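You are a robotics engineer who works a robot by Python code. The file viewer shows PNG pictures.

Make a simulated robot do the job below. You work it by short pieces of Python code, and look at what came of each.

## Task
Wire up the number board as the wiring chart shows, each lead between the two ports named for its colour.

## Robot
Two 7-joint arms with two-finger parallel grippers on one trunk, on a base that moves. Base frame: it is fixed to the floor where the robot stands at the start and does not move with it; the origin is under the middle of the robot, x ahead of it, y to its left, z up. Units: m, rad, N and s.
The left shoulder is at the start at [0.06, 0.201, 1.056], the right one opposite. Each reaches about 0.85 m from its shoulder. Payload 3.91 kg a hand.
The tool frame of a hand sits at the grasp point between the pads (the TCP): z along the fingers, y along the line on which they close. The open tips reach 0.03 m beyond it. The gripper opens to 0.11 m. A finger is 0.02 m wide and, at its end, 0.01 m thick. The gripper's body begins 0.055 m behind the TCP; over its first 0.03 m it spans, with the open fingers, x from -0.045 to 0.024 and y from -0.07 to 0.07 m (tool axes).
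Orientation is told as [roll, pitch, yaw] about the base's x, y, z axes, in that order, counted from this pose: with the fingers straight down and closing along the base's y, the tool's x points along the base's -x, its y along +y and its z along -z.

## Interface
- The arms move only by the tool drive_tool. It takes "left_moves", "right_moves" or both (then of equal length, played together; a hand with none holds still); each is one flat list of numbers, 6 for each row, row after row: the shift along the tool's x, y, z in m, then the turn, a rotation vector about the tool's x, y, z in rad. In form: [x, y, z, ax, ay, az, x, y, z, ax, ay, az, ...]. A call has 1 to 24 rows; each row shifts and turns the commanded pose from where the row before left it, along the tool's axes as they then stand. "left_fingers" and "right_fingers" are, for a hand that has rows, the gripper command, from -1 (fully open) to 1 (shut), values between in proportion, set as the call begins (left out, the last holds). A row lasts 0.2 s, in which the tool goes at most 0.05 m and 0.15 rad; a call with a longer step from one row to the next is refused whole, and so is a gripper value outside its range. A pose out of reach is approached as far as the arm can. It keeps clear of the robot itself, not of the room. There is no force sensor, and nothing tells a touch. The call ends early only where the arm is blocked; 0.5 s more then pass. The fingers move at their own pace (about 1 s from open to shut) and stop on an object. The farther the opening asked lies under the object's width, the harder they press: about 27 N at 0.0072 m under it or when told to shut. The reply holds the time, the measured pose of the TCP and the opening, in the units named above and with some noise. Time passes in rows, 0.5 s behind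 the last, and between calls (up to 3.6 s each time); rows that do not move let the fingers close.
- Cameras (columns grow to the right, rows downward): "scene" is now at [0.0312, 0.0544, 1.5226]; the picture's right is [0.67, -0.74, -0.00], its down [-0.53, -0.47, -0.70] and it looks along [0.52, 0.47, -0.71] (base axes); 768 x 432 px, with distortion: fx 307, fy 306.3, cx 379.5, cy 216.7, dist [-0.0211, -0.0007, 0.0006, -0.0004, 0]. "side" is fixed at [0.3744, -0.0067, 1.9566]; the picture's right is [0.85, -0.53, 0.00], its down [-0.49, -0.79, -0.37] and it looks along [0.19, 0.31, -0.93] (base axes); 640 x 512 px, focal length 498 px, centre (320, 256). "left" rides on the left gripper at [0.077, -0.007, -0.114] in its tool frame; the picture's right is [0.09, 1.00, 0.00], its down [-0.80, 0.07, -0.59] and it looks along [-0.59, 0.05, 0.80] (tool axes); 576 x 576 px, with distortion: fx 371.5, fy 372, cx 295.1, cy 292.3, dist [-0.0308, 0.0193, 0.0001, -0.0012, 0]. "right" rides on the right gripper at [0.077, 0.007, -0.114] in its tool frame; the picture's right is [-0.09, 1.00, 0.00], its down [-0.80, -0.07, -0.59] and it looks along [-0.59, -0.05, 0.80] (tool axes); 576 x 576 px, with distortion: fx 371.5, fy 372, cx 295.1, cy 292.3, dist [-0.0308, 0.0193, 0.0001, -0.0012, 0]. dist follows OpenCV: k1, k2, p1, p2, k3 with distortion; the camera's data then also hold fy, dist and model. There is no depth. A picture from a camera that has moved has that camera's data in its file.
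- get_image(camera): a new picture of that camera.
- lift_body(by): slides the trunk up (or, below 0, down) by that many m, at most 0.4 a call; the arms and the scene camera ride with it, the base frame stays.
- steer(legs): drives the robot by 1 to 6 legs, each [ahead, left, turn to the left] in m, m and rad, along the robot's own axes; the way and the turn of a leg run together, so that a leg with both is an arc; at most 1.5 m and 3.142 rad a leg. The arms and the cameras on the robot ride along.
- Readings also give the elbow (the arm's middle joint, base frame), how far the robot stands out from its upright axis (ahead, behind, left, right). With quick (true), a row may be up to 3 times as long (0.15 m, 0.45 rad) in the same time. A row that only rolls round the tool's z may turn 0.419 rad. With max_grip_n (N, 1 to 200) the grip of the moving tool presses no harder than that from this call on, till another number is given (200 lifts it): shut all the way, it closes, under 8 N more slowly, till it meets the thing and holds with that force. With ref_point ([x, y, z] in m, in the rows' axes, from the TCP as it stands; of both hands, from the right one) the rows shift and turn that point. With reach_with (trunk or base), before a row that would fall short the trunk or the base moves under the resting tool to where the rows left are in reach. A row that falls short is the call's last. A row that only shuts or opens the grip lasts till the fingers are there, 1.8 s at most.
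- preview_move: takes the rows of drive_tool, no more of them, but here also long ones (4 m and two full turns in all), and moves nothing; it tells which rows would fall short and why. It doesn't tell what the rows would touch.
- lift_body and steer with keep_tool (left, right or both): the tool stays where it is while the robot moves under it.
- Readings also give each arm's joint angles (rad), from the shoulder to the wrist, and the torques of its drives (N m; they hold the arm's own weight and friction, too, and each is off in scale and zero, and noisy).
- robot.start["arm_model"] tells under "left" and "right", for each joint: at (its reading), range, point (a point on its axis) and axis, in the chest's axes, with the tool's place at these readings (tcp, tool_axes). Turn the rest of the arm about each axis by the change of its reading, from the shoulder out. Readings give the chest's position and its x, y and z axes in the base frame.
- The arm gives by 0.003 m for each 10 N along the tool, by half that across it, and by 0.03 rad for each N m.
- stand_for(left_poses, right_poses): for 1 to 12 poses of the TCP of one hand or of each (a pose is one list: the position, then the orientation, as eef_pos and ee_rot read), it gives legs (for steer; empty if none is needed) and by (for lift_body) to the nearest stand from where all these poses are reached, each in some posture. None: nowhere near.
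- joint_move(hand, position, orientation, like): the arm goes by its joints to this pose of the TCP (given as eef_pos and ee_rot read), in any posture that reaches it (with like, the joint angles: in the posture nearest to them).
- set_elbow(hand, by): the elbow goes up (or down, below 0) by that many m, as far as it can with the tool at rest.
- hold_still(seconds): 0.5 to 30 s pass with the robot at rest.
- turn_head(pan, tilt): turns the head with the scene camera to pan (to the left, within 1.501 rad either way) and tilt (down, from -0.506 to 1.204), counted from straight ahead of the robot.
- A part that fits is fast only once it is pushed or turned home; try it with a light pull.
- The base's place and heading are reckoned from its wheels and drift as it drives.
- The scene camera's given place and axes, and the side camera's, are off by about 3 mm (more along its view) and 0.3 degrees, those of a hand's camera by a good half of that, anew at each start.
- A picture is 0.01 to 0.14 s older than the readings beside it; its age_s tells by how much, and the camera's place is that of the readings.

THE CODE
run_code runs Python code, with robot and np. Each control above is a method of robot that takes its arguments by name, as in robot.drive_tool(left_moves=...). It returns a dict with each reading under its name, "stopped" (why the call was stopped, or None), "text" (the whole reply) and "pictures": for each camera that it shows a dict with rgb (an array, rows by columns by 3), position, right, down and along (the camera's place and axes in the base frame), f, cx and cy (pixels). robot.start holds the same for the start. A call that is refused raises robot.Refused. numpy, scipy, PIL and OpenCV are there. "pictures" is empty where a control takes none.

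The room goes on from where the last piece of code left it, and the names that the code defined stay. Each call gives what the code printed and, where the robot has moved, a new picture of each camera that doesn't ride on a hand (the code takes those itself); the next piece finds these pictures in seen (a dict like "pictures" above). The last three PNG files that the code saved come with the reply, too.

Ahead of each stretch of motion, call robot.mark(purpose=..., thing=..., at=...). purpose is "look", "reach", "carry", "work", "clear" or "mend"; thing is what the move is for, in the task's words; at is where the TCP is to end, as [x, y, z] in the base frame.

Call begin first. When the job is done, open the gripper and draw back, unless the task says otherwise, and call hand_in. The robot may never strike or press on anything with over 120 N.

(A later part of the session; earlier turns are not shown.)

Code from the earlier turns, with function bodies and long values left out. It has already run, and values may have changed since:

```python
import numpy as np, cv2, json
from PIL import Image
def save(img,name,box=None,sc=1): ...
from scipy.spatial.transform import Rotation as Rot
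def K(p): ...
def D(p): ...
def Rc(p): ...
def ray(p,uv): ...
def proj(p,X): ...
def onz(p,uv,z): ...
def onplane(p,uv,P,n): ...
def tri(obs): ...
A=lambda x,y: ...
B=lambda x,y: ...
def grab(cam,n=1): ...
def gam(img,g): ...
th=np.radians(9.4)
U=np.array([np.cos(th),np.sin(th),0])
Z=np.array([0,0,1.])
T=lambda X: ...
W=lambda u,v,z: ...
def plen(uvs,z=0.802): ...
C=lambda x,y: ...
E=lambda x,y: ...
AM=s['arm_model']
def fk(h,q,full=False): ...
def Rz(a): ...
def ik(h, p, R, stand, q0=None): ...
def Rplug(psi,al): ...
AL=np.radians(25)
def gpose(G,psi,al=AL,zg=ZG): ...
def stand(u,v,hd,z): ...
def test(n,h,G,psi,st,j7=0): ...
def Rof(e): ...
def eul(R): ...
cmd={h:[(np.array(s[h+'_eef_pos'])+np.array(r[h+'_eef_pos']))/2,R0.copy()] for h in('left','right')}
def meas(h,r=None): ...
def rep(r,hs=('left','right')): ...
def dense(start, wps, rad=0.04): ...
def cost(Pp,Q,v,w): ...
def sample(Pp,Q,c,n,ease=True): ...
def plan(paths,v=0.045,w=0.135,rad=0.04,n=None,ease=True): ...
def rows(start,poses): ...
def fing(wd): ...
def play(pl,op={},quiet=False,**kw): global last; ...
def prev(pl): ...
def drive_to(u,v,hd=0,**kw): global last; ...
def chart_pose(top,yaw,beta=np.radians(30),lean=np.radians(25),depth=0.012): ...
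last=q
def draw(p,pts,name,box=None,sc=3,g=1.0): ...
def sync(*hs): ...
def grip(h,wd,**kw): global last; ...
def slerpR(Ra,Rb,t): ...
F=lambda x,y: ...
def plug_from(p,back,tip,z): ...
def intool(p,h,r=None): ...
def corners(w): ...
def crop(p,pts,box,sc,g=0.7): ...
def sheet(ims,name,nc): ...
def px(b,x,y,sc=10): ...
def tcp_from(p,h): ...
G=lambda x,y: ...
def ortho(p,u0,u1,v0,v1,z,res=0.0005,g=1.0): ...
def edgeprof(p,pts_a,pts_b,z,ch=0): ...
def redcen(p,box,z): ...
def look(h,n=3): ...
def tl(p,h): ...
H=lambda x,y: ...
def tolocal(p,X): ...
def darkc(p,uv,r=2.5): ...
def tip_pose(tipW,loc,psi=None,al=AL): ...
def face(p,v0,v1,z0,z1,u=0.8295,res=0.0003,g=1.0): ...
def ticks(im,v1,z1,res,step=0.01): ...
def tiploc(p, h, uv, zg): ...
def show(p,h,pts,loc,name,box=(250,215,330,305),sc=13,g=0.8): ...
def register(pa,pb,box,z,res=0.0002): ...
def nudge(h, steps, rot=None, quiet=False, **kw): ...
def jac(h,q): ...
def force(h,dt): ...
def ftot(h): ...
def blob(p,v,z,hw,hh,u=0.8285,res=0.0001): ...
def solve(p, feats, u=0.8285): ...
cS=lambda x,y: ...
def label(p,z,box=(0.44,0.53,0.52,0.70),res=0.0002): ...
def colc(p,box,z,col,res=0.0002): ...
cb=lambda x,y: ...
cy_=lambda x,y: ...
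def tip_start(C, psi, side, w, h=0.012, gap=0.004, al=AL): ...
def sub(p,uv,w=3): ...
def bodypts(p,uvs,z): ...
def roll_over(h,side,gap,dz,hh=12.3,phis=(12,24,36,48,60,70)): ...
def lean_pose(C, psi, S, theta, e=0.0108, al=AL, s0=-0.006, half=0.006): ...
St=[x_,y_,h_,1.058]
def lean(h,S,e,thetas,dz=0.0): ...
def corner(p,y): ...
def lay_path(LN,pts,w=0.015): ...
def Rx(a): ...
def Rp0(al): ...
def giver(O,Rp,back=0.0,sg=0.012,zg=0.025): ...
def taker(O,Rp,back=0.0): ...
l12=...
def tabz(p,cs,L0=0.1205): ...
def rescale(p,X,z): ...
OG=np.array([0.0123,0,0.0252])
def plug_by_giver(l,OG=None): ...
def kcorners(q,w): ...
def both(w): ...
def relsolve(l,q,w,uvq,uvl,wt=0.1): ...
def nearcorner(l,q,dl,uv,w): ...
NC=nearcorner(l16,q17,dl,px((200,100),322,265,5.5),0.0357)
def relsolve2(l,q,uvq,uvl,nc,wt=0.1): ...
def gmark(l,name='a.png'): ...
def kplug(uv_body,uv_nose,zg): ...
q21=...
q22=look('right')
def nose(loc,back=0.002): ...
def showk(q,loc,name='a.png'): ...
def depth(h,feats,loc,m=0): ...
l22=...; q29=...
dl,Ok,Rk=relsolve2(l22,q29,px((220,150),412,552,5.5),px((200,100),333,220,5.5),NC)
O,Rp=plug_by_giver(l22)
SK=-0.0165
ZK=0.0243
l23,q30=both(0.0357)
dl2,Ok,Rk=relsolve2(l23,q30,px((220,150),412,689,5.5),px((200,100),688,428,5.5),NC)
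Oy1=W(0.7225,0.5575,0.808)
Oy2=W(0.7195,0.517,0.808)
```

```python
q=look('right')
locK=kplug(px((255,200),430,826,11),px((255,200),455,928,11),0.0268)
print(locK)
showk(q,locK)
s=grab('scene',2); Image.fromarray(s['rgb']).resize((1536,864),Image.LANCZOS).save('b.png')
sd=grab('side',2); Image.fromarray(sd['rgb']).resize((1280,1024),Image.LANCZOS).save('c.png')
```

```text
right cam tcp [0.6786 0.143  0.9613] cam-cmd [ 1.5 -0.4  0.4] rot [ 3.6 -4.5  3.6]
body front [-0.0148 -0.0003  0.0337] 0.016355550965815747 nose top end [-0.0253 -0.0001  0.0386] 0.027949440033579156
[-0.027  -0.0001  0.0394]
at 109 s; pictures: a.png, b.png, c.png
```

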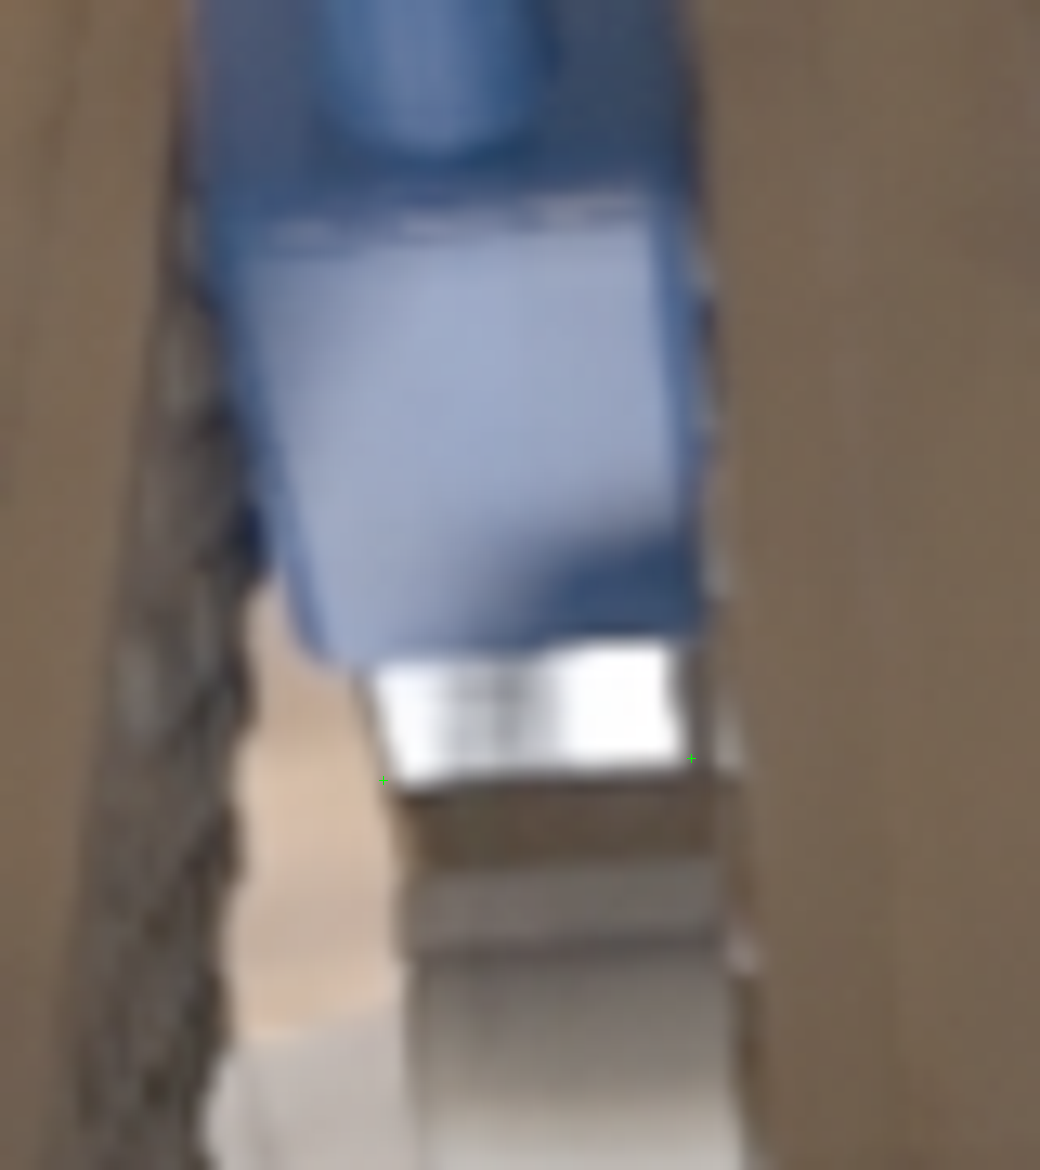

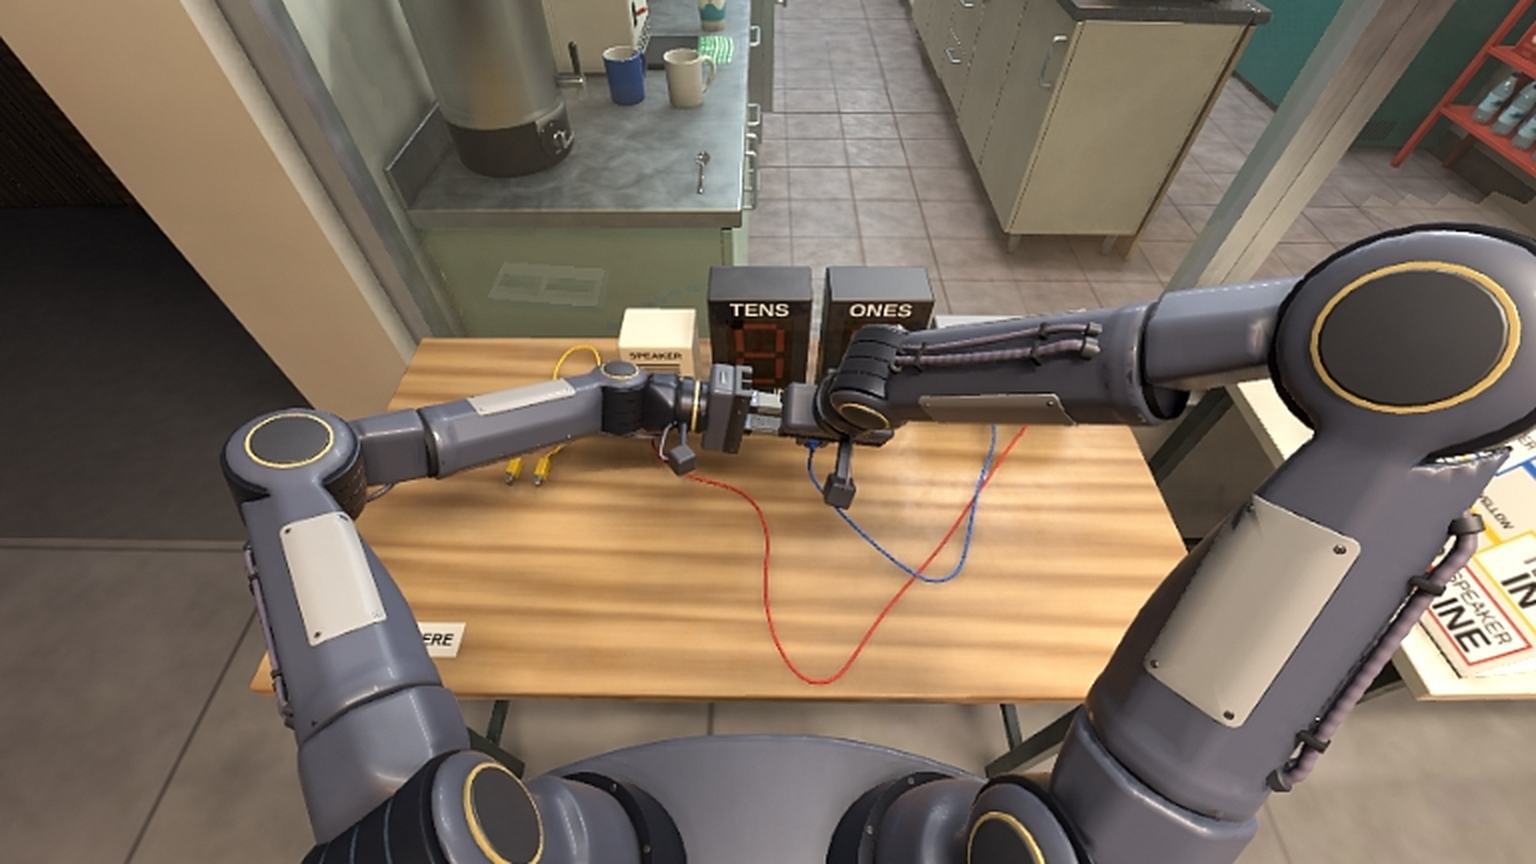

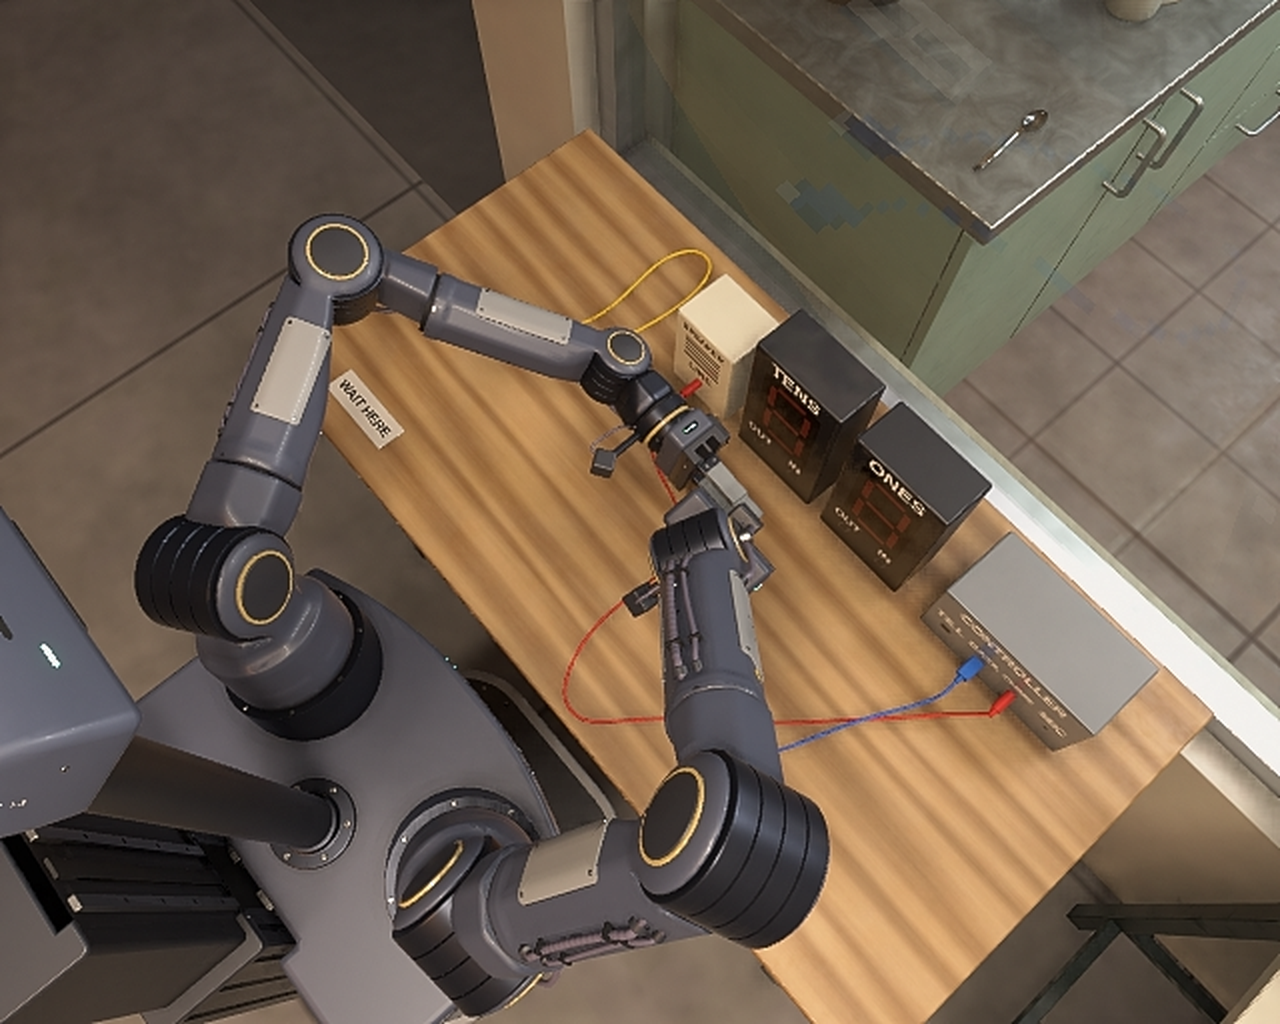

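```python
locK=kplug(px((255,200),430,826,11),px((255,200),455,928,11),0.027)
print(last['left_joint angles'],last['right_joint angles'],AM['left']['range'])
print(OG, SK, ZK)
pL,RL=cmd['left']
y1=W(0.7185,0.5555,0.808); y2=W(0.7155,0.5158,0.808)
def Rpl(hd,roll=0): return Rz(th+np.radians(hd))@Rx(np.radians(roll))
for name,hs in [('ccw',(60,120,176)),('cw',(-60,-120,-184))]:
    wps=[(pL-0.05*RL[:,2],RL),giver(W(0.68,0.34,0.94),Rpl(hs[0],-40)),giver(W(0.69,0.48,0.91),Rpl(hs[1],-10)),giver(y1,Rpl(hs[2]),0.035)]
    pl=plan({'left':wps},w=0.145)
    print(name,len(pl['left']))
    x,y,h0=last['robot x, y, heading'];St=[x,y,h0,last['chest position'][2]]
    q0=last['left_joint angles']
    for i,(p,R) in enumerate(pl['left']):
        q0,e1,e2,mg=ik('left',p,R,St,q0)
        if i%4==0 or i==len(pl['left'])-1: print(i,np.round(q0,2),round(e1,4),round(e2,3),round(mg,2))
    try: prev(pl)
    except Exception as e: print('ERR',e)
```

```text
body front [-0.015  -0.0003  0.034 ] 0.016568105610402988 nose top end [-0.0255 -0.0001  0.0389] 0.028179638268224644
[0.548, 1.299, 0.922, 1.534, 0.26, 0.67, -0.337] [-0.058, 0.538, 0.37, 1.974, -1.094, 0.543, 1.234] [[-2.25147, 2.25147], [-1.46608, 2.05949], [-2.56563, 2.56563], [0.03491, 2.6529], [-2.86234, 2.86234], [-2.00713, 2.00713], [-3.00197, 3.00197]]
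[0.0123 0.     0.0252] -0.0165 0.0243
ccw 26
0 [ 0.3   1.05  0.42  1.53  0.9   0.93 -0.75] 0.0 0.0 1.01
4 [ 0.09  0.66 -0.    1.91  1.35  0.73 -0.81] 0.0 0.0 0.74
8 [-0.01  0.42 -0.01  2.12  1.44  0.18 -0.56] 0.0 0.0 0.54
12 [-0.45  0.43 -0.51  2.06  0.06  0.2   1.33] 0.0 0.0 0.6
16 [ 0.    0.47 -0.04  1.85 -0.64  0.65  2.34] 0.0 0.0 0.66
20 [ 0.14  0.59 -0.01  1.67 -0.56  0.81  2.7 ] 0.0 0.0 0.31
24 [ 0.22  0.72 -0.06  1.5  -0.4   0.86  3.  ] 0.0 0.0 0.0
25 [ 0.19  0.74 -0.12  1.48 -0.34  0.86  3.  ] 0.0 0.0 0.0
26 rows: every row is in reach
cw 27
0 [ 0.3   1.05  0.42  1.53  0.9   0.93 -0.75] 0.0 0.0 1.01
4 [ 0.05  0.98 -0.01  1.24  0.65  1.45 -0.74] 0.0 0.0 0.55
8 [-0.03  1.   -0.01  1.03  0.19  1.69 -0.85] 0.0 0.0 0.32
12 [-0.05  0.91  0.    1.14 -0.16  1.61 -1.27] 0.0 0.0 0.4
16 [-0.01  0.73  0.    1.41 -0.41  1.3  -1.72] 0.0 0.0 0.71
20 [ 0.1   0.68  0.01  1.52 -0.51  1.05 -2.29] 0.0 0.0 0.71
24 [ 0.24  0.71  0.02  1.51 -0.49  0.91 -2.97] 0.0 0.0 0.03
26 [ 0.54  0.77  0.42  1.48 -0.78  1.   -3.  ] 0.0 0.0 0.0
27 rows: every row is in reach
at 109 s; pictures: scene, side
```

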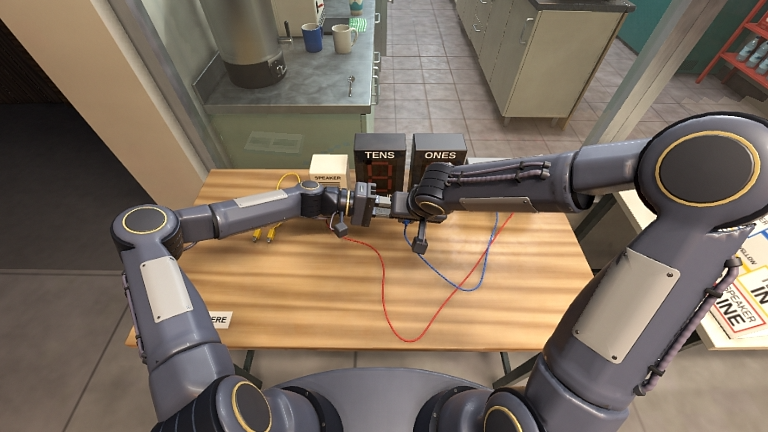

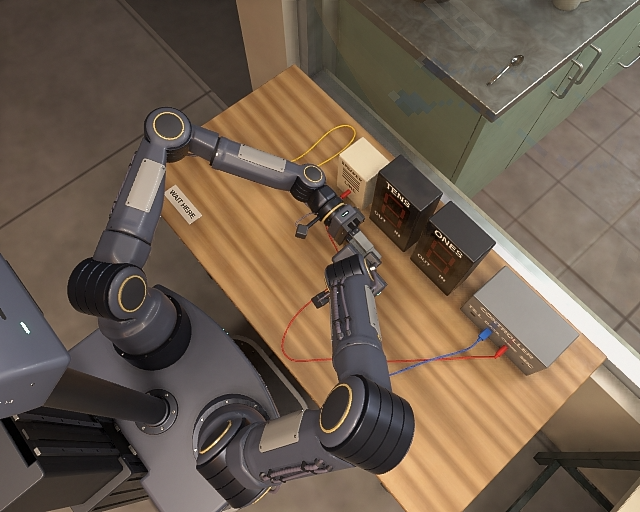

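```python
def hold(h,n): return [(cmd[h][0].copy(),cmd[h][1].copy())]*n
def pad(seq,n): return seq+[seq[-1]]*(n-len(seq))
pL,RL=cmd['left']
wl=[(pL-0.055*RL[:,2],RL),giver(W(0.68,0.34,0.94),Rpl(55,-42)),giver(W(0.69,0.48,0.92),Rpl(110,-10))]
plL=plan({'left':wl},w=0.14,rad=0.02)['left']
tgt=tip_pose(W(0.8285-0.028,0.028,0.8415),locK)
pR,RR_=cmd['right']
plR=hold('right',3)+plan({'right':[(tgt[0]-0.025*U+0.02*Z,tgt[1]),tgt]},v=0.03,rad=0.02)['right']
n=max(len(plL),len(plR));print(len(plL),len(plR))
pl={'left':pad(plL,n),'right':pad(plR,n)}
for i in range(5): print(T(plL[i][0]-pL)*1000, Rot.from_matrix(RL.T@plL[i][1]).magnitude())
o=prev(pl)
if 'every row' in o['text']:
    robot.mark(purpose='carry',thing='blue lead',at=tgt[0].tolist())
    play(pl)
    q32=look('right')
    Image.fromarray(gam(q32['rgb'],0.7)).resize((1152,1152),Image.LANCZOS).save('a.png')
    ticks(face(q32,-0.02,0.14,0.81,0.88,u=0.8285,res=0.00015,g=0.6),0.14,0.88,0.00015).save('b.png')
    showk(q32,locK,'c.png')
```

```text
19 11
[-0.     23.4923  4.1423] 3.2525647914932087e-16
[-2.1245 61.259   9.8052] 0.06255299888961983
[-6.7072 76.5629 10.3542] 0.19748859329524968
[-11.2899  91.8668  10.9032] 0.3324241877008801
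[-15.8727 107.1707  11.4523] 0.46735978210651025
19 rows: every row is in reach
t 113.4 stopped None base [0.1543, 0.2391, 0.169] chest [0.158, 0.2406, 1.0586]
left T [0.6822 0.4903 0.9427] dev mm [ 0.4  0.5 -1.9] rot mrad [-1.  2.  4.] w 0.0259 
   q [-0.675, 0.75, -1.089, 1.775, 0.436, 0.731, 1.41] tau [-4.63, -10.02, -2.88, -5.93, 0.08, 0.0, 0.09]
right T [0.7583 0.0278 0.8691] dev mm [-0.8 -0.3  3.1] rot mrad [3. 1. 5.] w 0.0149 
   q [0.11, 0.77, 0.192, 1.752, -1.262, 0.469, 1.037] tau [-5.47, -14.78, 3.16, -4.01, -0.22, -0.23, 0.05]
right cam tcp [0.7609 0.0257 0.8688] cam-cmd [ 1.8 -2.4  2.8] rot [1.6 1.8 4.6]
at 113 s; pictures: scene, side, a.png, b.png, c.png
```

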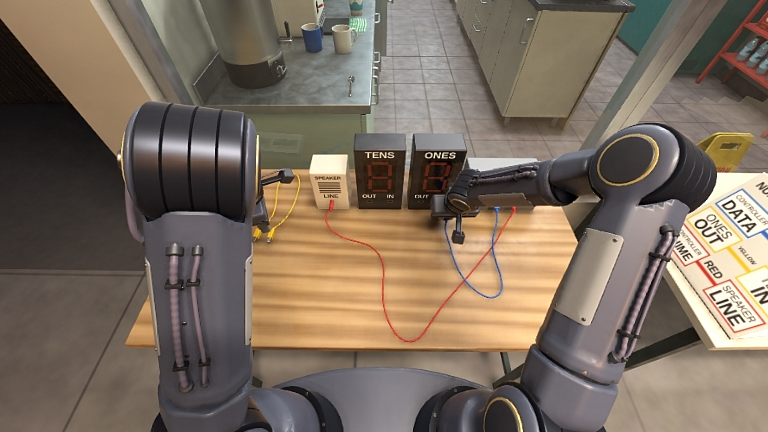

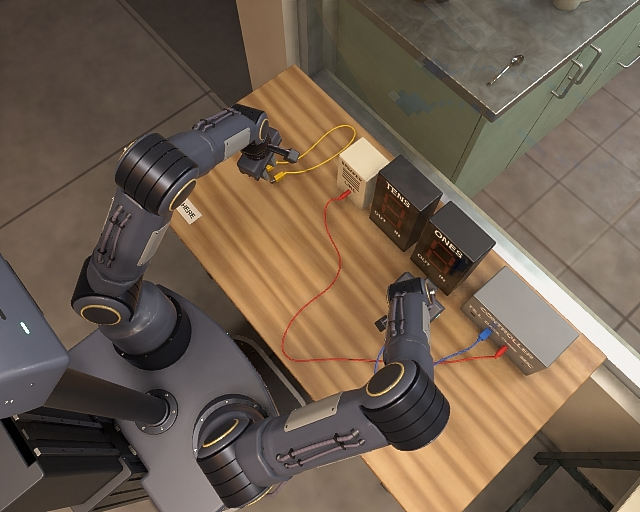

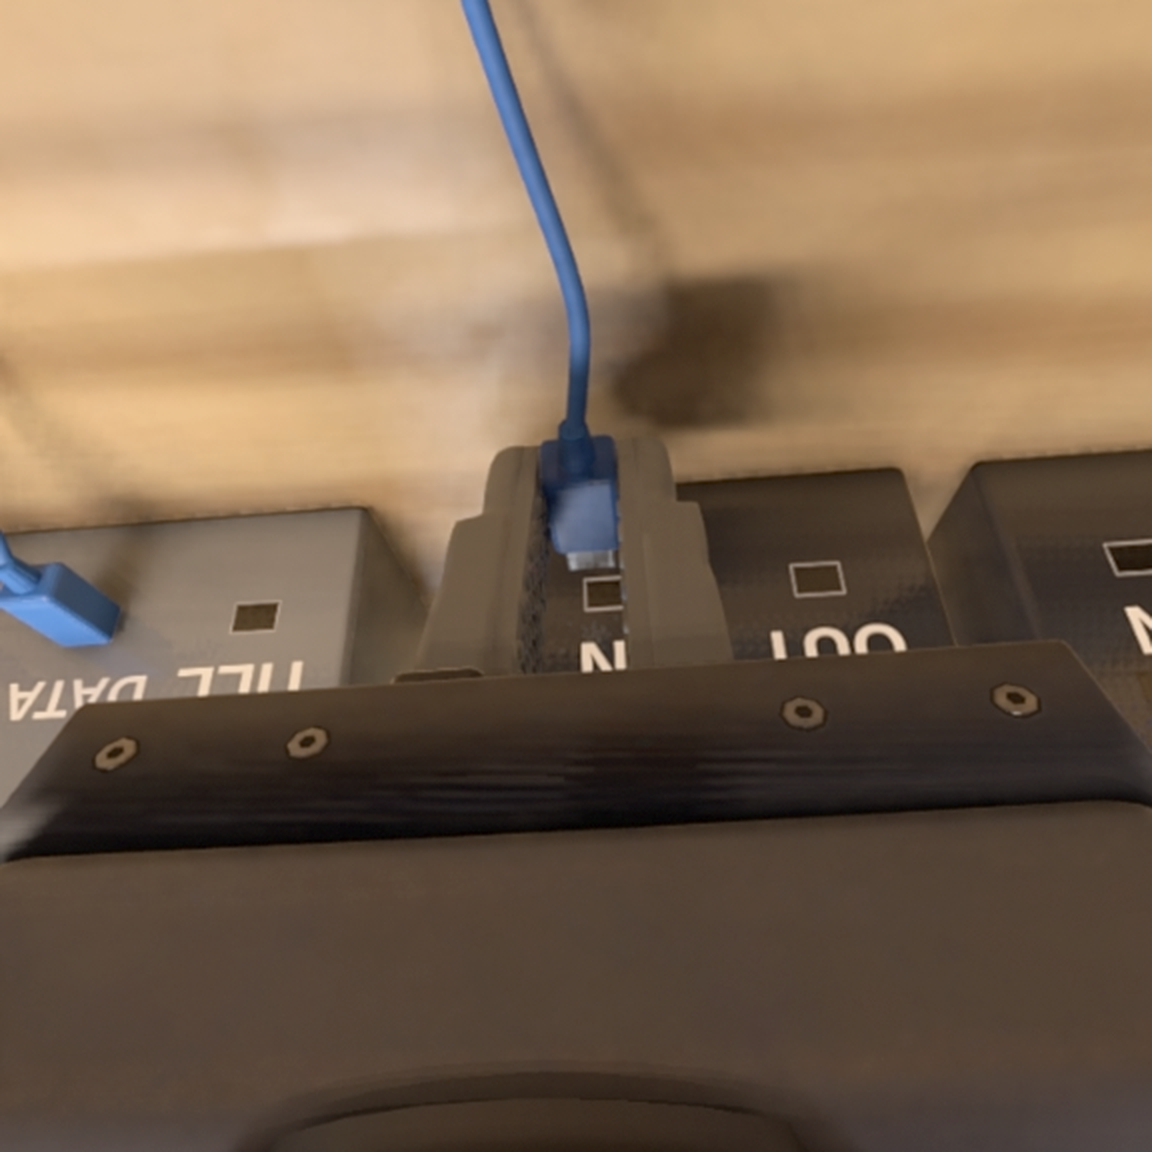

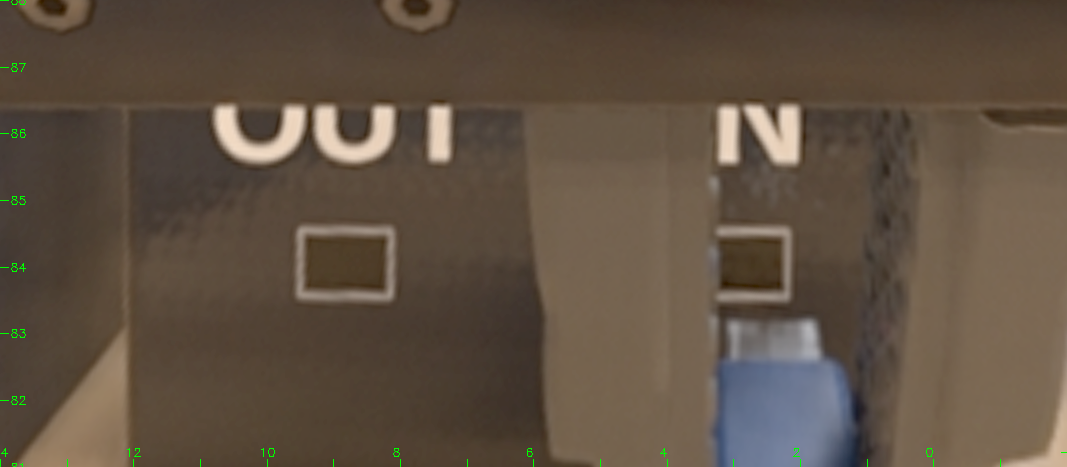

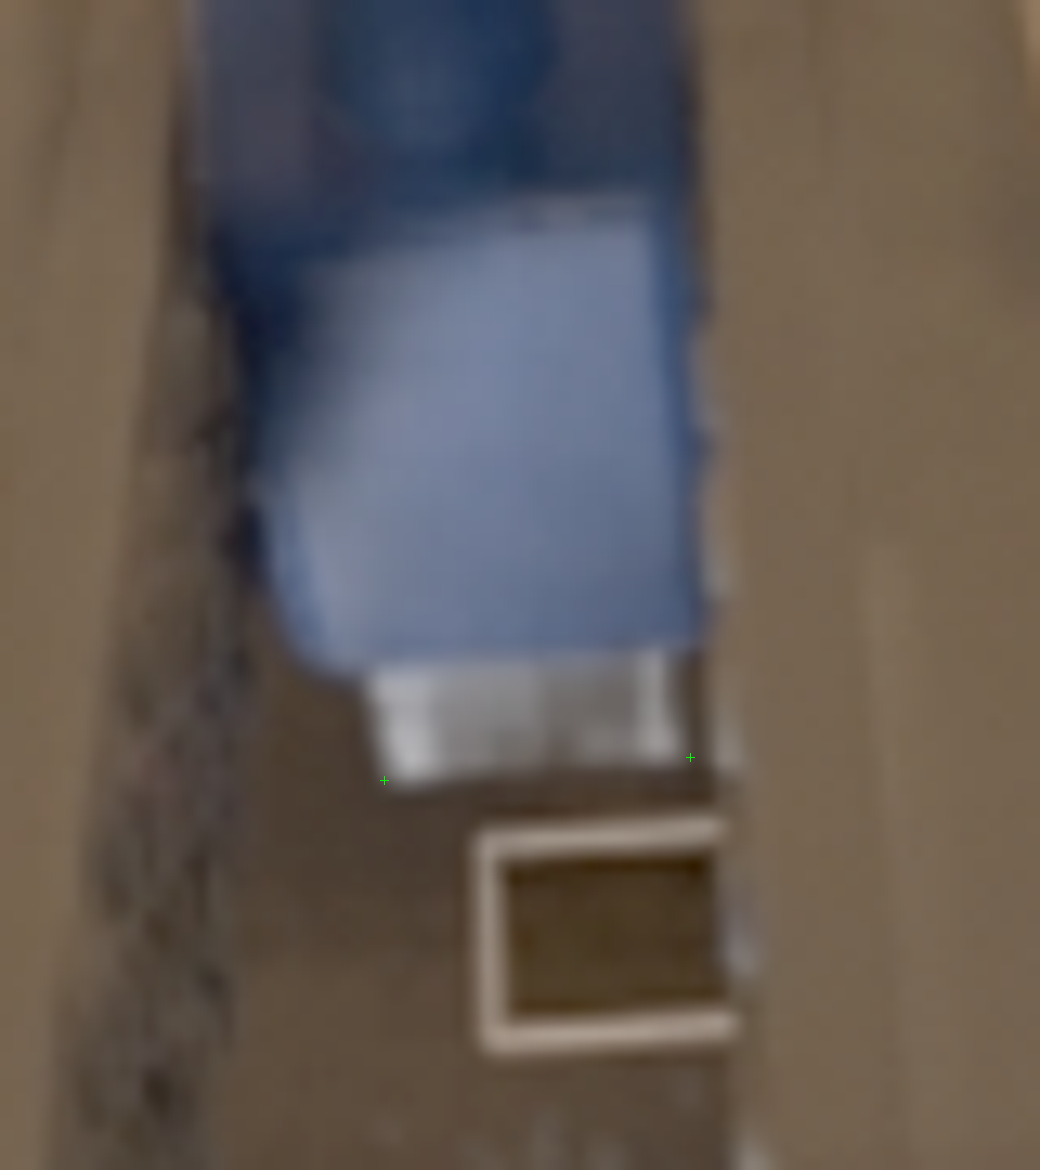

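```python
def outline(p,v,z,u=0.8285,sides='LRTB',res=0.00005,hw=0.0069,hh=0.0049,srch=0.002,part=(-0.7,0.7)):
    # ridge lines of the light outline; L = +v side
    out={}
    for it in range(2):
        S=0.012
        im=face(p,v-S,v+S,z-S,z+S,u=u,res=res).astype(float).sum(2)
        n=im.shape[0];vs=v+S-np.arange(im.shape[1])*res;zs=z+S-np.arange(n)*res
        def peak(prof,ax,c):
            prof=cv2.GaussianBlur(prof[None],(0,0),4)[0]-cv2.GaussianBlur(prof[None],(0,0),22)[0]
            m=np.abs(ax-c)<srch;i=np.argmax(np.where(m,prof,-1e9));a,b,c_=prof[i-1:i+2]
            return ax[i]+(ax[1]-ax[0])*0.5*(a-c_)/(a-2*b+c_),b
        rz=np.abs(zs-z)<hh*0.6;rv=(vs-v>part[0]*hw)&(vs-v<part[1]*hw)
        for s_ in sides:
            if s_ in 'LR': out[s_],st=peak(im[rz].mean(0),vs,v+(hw if s_=='L' else -hw))
            else: out[s_],st=peak(im[:,rv].mean(1),zs,z+(hh if s_=='T' else -hh))
        ev=[out[k]-sg*hw for k,sg in(('L',1),('R',-1)) if k in out];ez=[out[k]-sg*hh for k,sg in(('T',1),('B',-1)) if k in out]
        if ev: v=np.mean(ev)
        if ez: z=np.mean(ez)
    sz=((out['L']-out['R'])*1000 if 'L' in out and 'R' in out else 0,(out['T']-out['B'])*1000 if 'T' in out and 'B' in out else 0)
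    return v,z,np.round(sz,2)
print('OUT',outline(q32,0.088,0.8405))
print('IN',outline(q32,0.0285,0.8405,sides='RTB',part=(-0.7,0.2)))
print('TILL',outline(q32,-0.075,0.8405))
ticks(face(q32,-0.15,0.20,0.79,0.88,u=0.8285,res=0.00025,g=0.6),0.20,0.88,0.00025).save('a.png')
for k,p in list(globals().items()):
    if isinstance(p,dict) and 'rgb' in p and 'tcp' in p and k[0] in 'qlr': print(k,T(p['tcp']).round(3),end='; ')
```

```text
OUT (np.float64(0.08823668044506379), np.float64(0.8405758101208082), array([13.57,  9.8 ]))
IN (np.float64(0.02883619680941295), np.float64(0.8404947779791375), array([0.  , 9.79]))
TILL (np.float64(-0.0757688933209846), np.float64(0.8402716028208728), array([13.78, 10.01]))
q [0.679 0.143 0.961]; l2 [ 0.54  -0.172  0.831]; l3 [ 0.54  -0.173  0.83 ]; l4 [0.741 0.346 0.858]; l5 [0.781 0.345 0.868]; l6 [0.791 0.348 0.865]; l7 [0.798 0.346 0.865]; l8 [0.804 0.346 0.866]; l9 [0.804 0.346 0.866]; l10 [0.804 0.346 0.864]; l11 [0.801 0.346 0.867]; q1 [ 0.497 -0.159  0.877]; q2 [ 0.499 -0.178  0.833]; q3 [ 0.499 -0.179  0.831]; q4 [ 0.762 -0.17   0.869]; q5 [ 0.781 -0.18   0.865]; q6 [ 0.789 -0.182  0.864]; q7 [ 0.802 -0.18   0.865]; q8 [ 0.801 -0.18   0.865]; q9 [ 0.8   -0.182  0.867]; q10 [0.583 0.542 0.908]; q11 [0.602 0.565 0.845]; q12 [0.626 0.554 0.847]; q13 [0.606 0.553 0.841]; q14 [0.632 0.543 0.832]; q15 [0.641 0.537 0.837]; l12 [0.616 0.585 0.872]; l13 [0.62  0.585 0.833]; l14 [0.62  0.587 0.834]; l15 [0.673 0.355 0.946]; q16 [0.601 0.306 1.038]; l16 [0.673 0.355 0.946]; q17 [0.629 0.319 0.984]; l17 [0.673 0.355 0.946]; q18 [0.64  0.324 0.963]; q19 [0.64  0.323 0.964]; l18 [0.564 0.604 0.868]; q20 [0.64  0.323 0.964]; l19 [0.567 0.605 0.831]; l20 [0.566 0.605 0.833]; q21 [ 0.758 -0.128  0.861]; q22 [ 0.786 -0.125  0.862]; q23 [ 0.793 -0.126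  0.861]; q24 [ 0.804 -0.126  0.864]; q25 [ 0.804 -0.127  0.863]; q26 [ 0.803 -0.126  0.863]; q27 [ 0.803 -0.127  0.863]; q28 [ 0.801 -0.125  0.862]; l21 [0.716 0.172 0.944]; l22 [0.716 0.172 0.944]; q29 [0.667 0.139 0.983]; l23 [0.716 0.172 0.944]; q30 [0.677 0.143 0.963]; q31 [0.679 0.143 0.961]; q32 [0.761 0.026 0.869];
at 113 s; pictures: a.png
```

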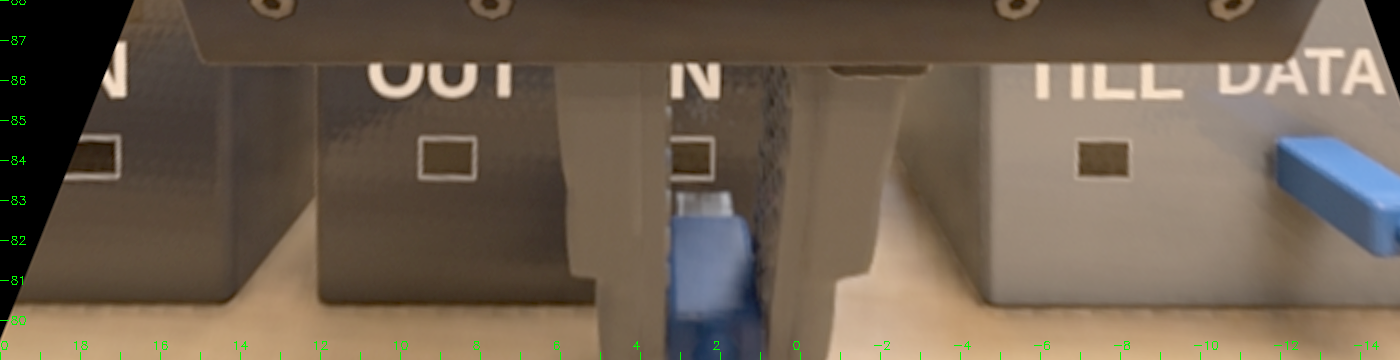

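```python
ticks(face(q21,-0.29,0.06,0.79,0.88,u=0.8285,res=0.00025,g=0.6),0.06,0.88,0.00025).save('a.png')
for nm,p,gz in(('q21',q21,0.838),('q22',q22,0.838)):
    for gv in(0.028,-0.076,-0.226):
        try: print(nm,gv,outline(p,gv,gz,srch=0.003))
        except Exception as e: print(nm,gv,e)
print(outline(q32,0.176,0.8407,sides='RTB',part=(-0.7,0.2)))
```

```text
code74:11: RuntimeWarning: invalid value encountered in scalar divide
  return ax[i]+(ax[1]-ax[0])*0.5*(a-c_)/(a-2*b+c_),b
q21 0.028 arange: cannot compute length
q21 -0.076 (np.float64(-0.07506280249338868), np.float64(0.839457389636538), array([13.9 , 10.07]))
q21 -0.226 (np.float64(-0.2273955335214202), np.float64(0.8390418181328183), array([9.03, 4.81]))
q22 0.028 arange: cannot compute length
q22 -0.076 (np.float64(-0.07646243175511105), np.float64(0.8402180278487684), array([13.86,  9.92]))
q22 -0.226 (np.float64(-0.2216880947773357), np.float64(0.8375641393680027), array([14.63,  9.56]))
(np.float64(0.1774369731943082), np.float64(0.8408111098738849), array([0.  , 9.74]))
at 113 s; pictures: a.png
```

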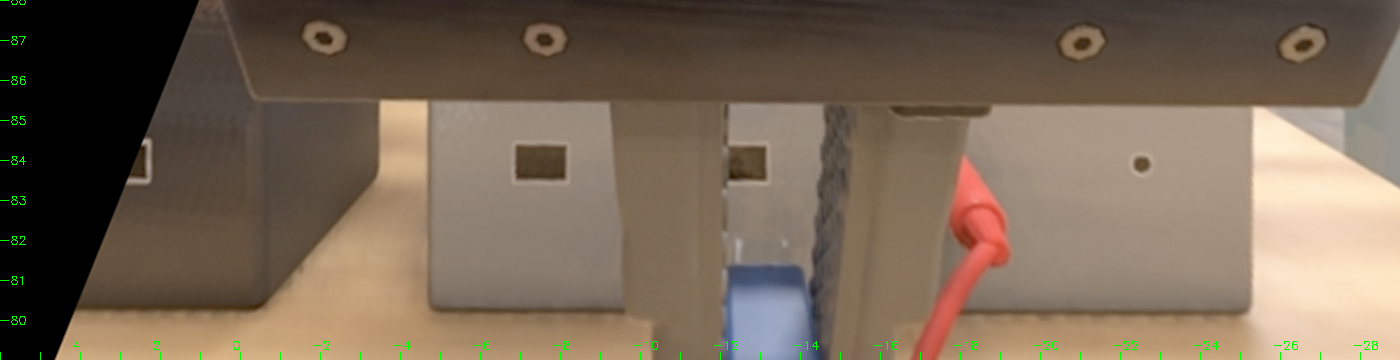

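```python
def solve2(p,feats,u=0.8285):
    pts=[]
    for mv,gv,gz,sides,part in feats:
        v,z,sz=outline(p,gv,gz,u,sides,part=part,srch=0.0025);pts.append((v,z));print('  ',mv,round(v,5),round(z,5),sz)
    pts=np.array(pts);mv=np.array([f[0] for f in feats]);k,b0=np.polyfit(mv,pts[:,0],1);c=T(p['position']);zz=np.polyfit(mv,pts[:,1],1)
    print('   scale',round(k,4),'slope',round(zz[0],4),'res',np.round((pts[:,0]-k*mv-b0)*1000,2))
    return lambda m:W(*(c+(np.array([u,k*m+b0,np.polyval(zz,m)])-c)/k))
FULL=(-0.7,0.7)
port=solve2(q32,[(-0.1043,-0.0758,0.8403,'LRTB',FULL),(0,0.0288,0.8405,'RTB',(-0.7,0.2)),(0.0592,0.0882,0.8406,'LRTB',FULL)])
e=T(port(0)-q32['tcp']-q32['R']@locK)*1000;print('port-tip',e)
cmd['right']=[q32['tcp'],q32['R']]
tgt=tip_pose(port(0)-0.005*U,locK)
robot.mark(purpose='carry',thing='blue lead',at=tip_pose(port(0)+0.013*U,locK)[0].tolist())
play(plan({'right':[tgt]},v=0.012))
q33=look('right')
ticks(face(q33,-0.10,0.12,0.81,0.88,u=0.8285,res=0.0002,g=0.6),0.12,0.88,0.0002).save('b.png')
showk(q33,locK,'c.png')
```

```text
-0.1043 -0.07577 0.84027 [13.78 10.01]
   0 0.02884 0.84049 [0.   9.79]
   0.0592 0.08824 0.84058 [13.57  9.8 ]
   scale 1.0031 slope 0.0019 res [ 0.   -0.01  0.01]
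port-tip [25.7114  3.021  -3.454 ]
t 114.3 stopped None base [0.1543, 0.2391, 0.169] chest [0.1574, 0.2401, 1.0591]
right T [0.7789 0.0318 0.8635] dev mm [-2.7  2.9 -1.8] rot mrad [ 2.  2. -3.] w 0.0149 
   q [0.124, 0.826, 0.222, 1.665, -1.232, 0.506, 0.99] tau [-6.07, -15.97, 3.09, -3.83, -0.29, -0.42, 0.09]
right cam tcp [0.7805 0.0291 0.8641] cam-cmd [-1.   0.1 -1.2] rot [ 0.5  2.7 -2.6]
at 114 s; pictures: scene, side, b.png, c.png
```

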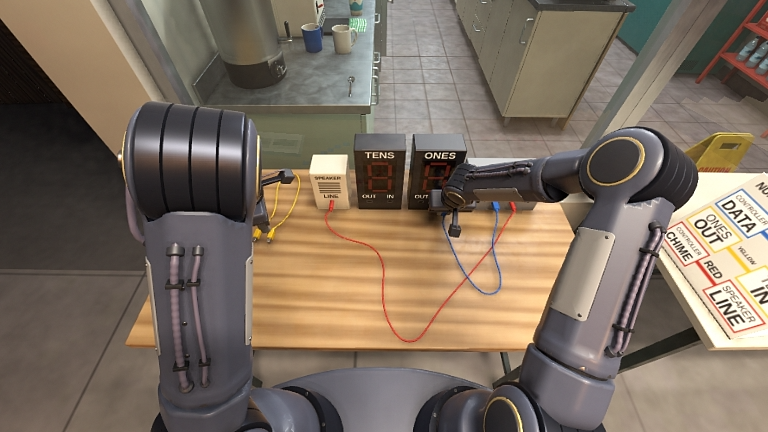

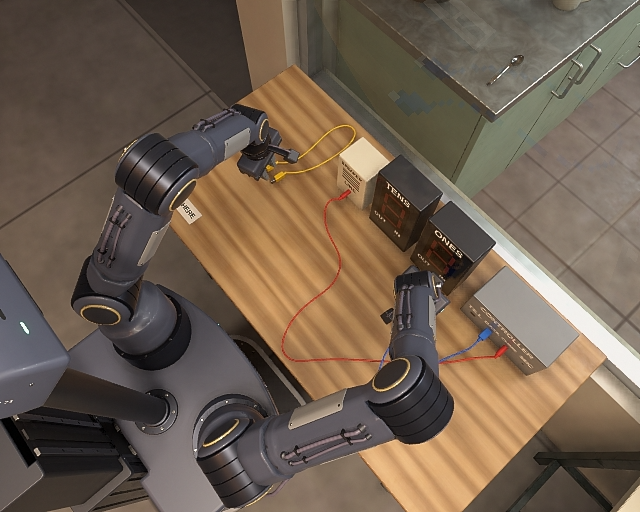

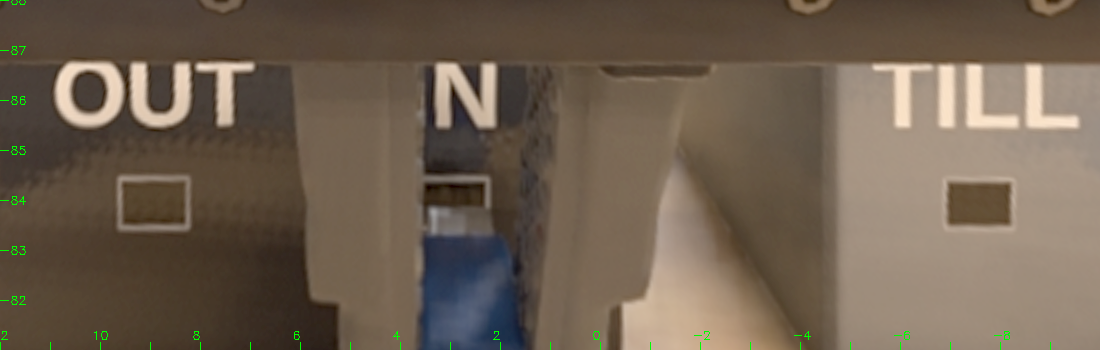

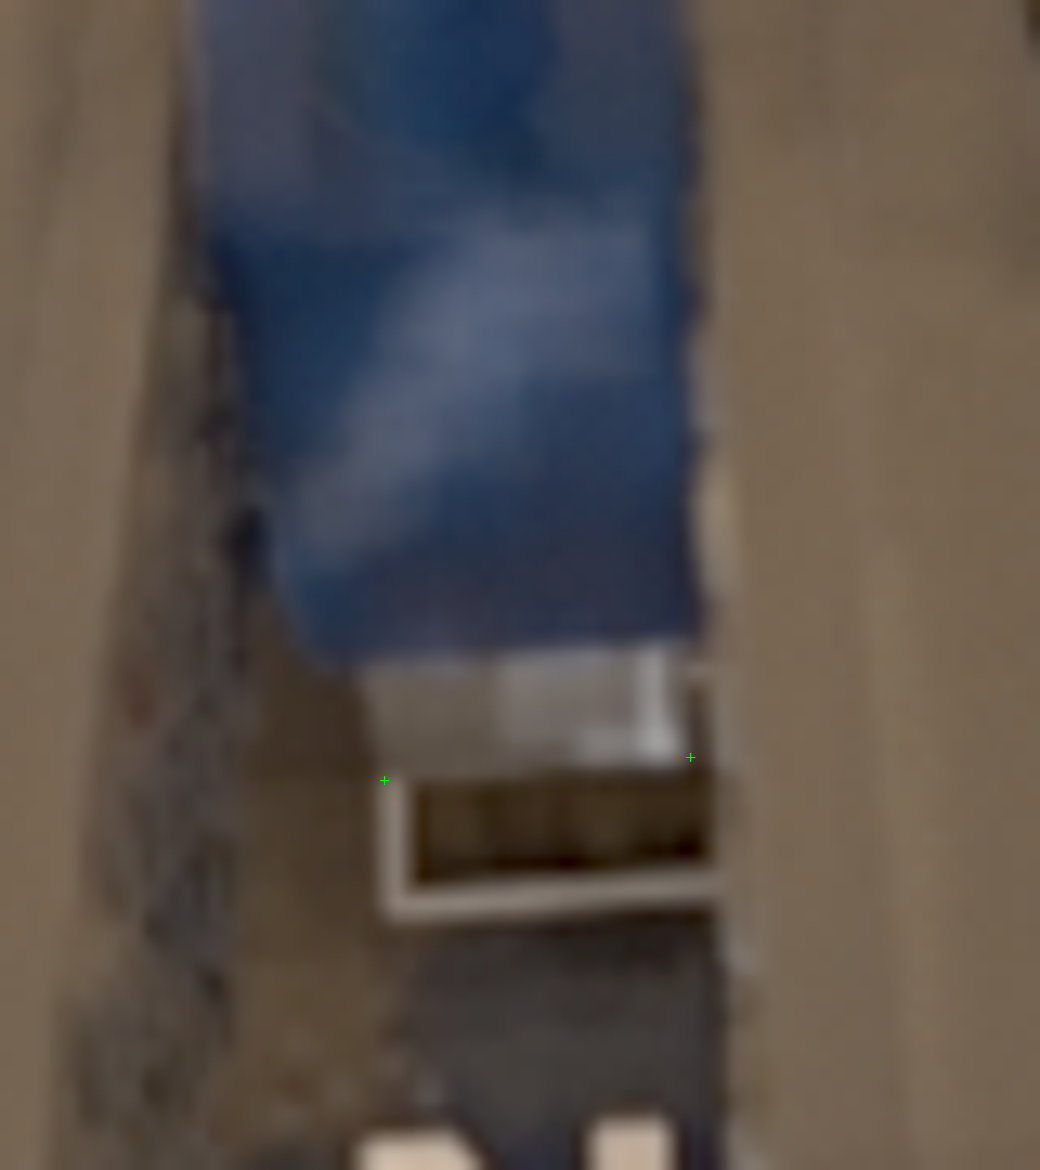

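```python
F_IN=[(-0.1043,-0.0758,0.8395,'LRTB',FULL),(0.0592,0.0892,0.8396,'LRTB',FULL)]
port=solve2(q33,F_IN)
e=T(port(0)-q33['tcp']-q33['R']@locK)*1000;print('port-tip',e,T(port(0)))
print(outline(q33,0.0294,0.8396,sides='T',part=(-0.7,0.4)))
print(T(Rot.from_matrix(q33['R']@Rplug(th,AL).T).as_rotvec())*1000)
```

```text
-0.1043 -0.0757 0.83928 [13.92  9.98]
   0.0592 0.08931 0.83948 [13.64  9.88]
   scale 1.0093 slope 0.0012 res [-0.  0.]
port-tip [5.1124 0.7365 0.7872] [0.827  0.0296 0.8403]
(0.0294, np.float64(0.8394571185291791), array([0, 0]))
[ 0.5237  2.7011 -2.6097]
at 114 s; pictures: none, as the robot has not moved
```

```python
tauF=np.array(last['right_joint torques'])
robot.mark(purpose='work',thing='blue lead',at=tip_pose(port(0)+0.013*U,locK)[0].tolist())
nudge('right',[(2.0,0.75,0.8),(2.8,0,0),(2.7,0,0)])
def depth2(feats,m=0):
    q=look('right');port=solve2(q,feats);e=T(port(m)-q['tcp']-q['R']@locK)*1000;print('port-tip',e,'F total',ftot('right'));return q,e
q34,e=depth2(F_IN)
showk(q34,locK,'c.png')
```

```text
t 115.1 stopped None base [0.1543, 0.2391, 0.169] chest [0.1575, 0.2401, 1.0591]
right T [0.7867 0.0314 0.8648] dev mm [-2.3  1.7 -1.3] rot mrad [ 2.  4. -3.] w 0.0149 
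   q [0.127, 0.841, 0.234, 1.63, -1.211, 0.522, 0.962] tau [-6.13, -15.78, 3.25, -4.1, -0.29, -0.43, 0.1]
dtau [-0.06  0.19  0.16 -0.27  0.   -0.01  0.01] F~ [ 0.5  0.1 -0.3]
right cam tcp [0.7907 0.0298 0.8641] cam-cmd [ 1.7  0.1 -2. ] rot [ 3.2  1.8 -4. ]
   -0.1043 -0.07455 0.84057 [13.74  9.82]
   0.0592 0.08812 0.84121 [13.46  9.65]
   scale 0.9949 slope 0.0039 res [-0.  0.]
port-tip [-2.7476 -0.4245  0.9753] F total [ 0.5  0.1 -0.3]
at 115 s; pictures: scene, side, c.png
```

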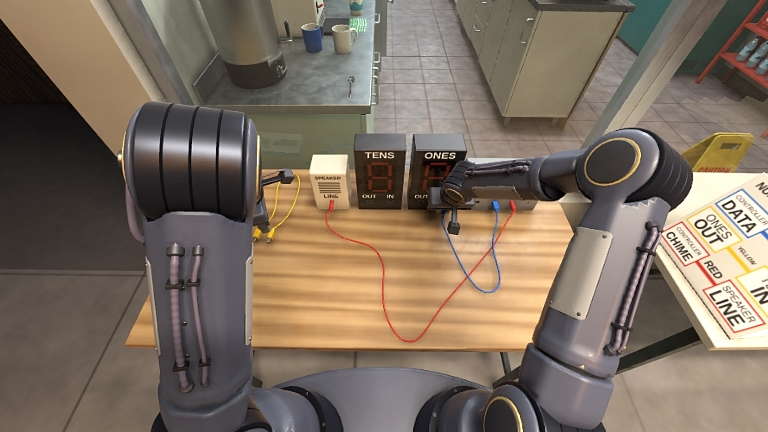

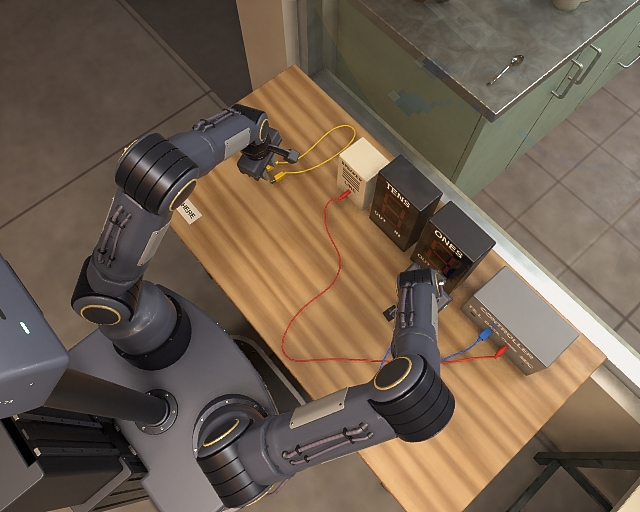

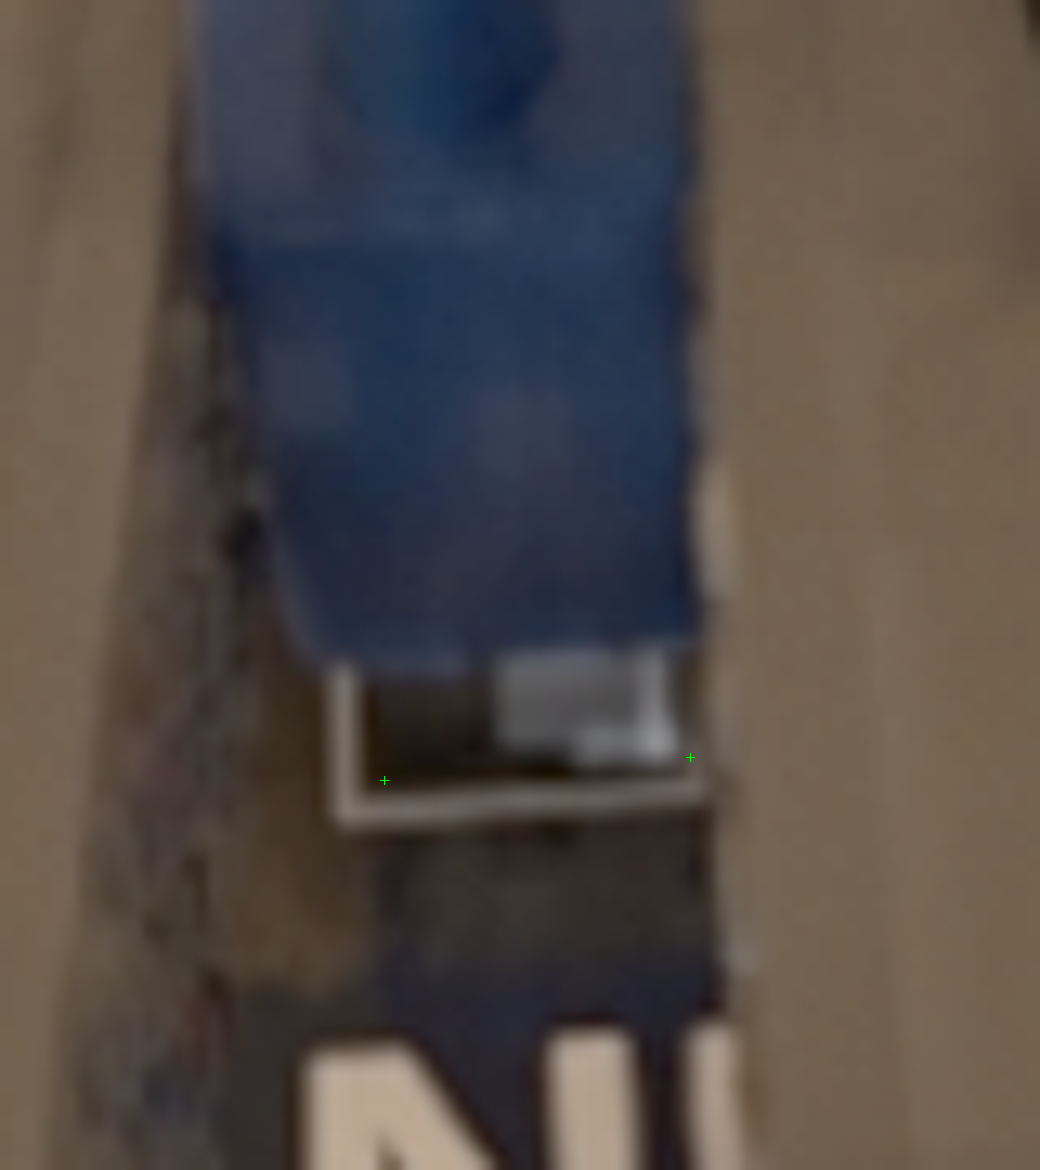

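```python
nudge('right',[(1.5,-0.3,0.6),(3.5,0,0),(3.5,0,0),(3.0,0,0),(2.5,0,0)])
q35,e=depth2(F_IN)
showk(q35,locK,'c.png')
```

```text
t 116.5 stopped None base [0.1542, 0.2391, 0.169] chest [0.1569, 0.24, 1.059]
right T [0.7944 0.0322 0.8653] dev mm [-8.6  2.8 -1.4] rot mrad [-1. 14. -4.] w 0.0149 
   q [0.138, 0.866, 0.255, 1.58, -1.173, 0.557, 0.904] tau [-6.65, -18.98, 4.61, -9.34, -0.89, -2.09, 0.03]
dtau [-0.52 -3.2   1.36 -5.24 -0.6  -1.66 -0.07] F~ [10.4  0.5  1.9]
right cam tcp [0.7979 0.0278 0.8639] cam-cmd [-5.2 -1.6 -2.8] rot [-0.8 15.3 -5.1]
   -0.1043 -0.07756 0.83895 [13.93  9.91]
   0.0592 0.08726 0.83956 [13.62  9.77]
   scale 1.0081 slope 0.0038 res [-0.  0.]
port-tip [-11.59     0.1849   1.3398] F total [10.8  0.6  1.6]
at 116 s; pictures: scene, side, c.png
```

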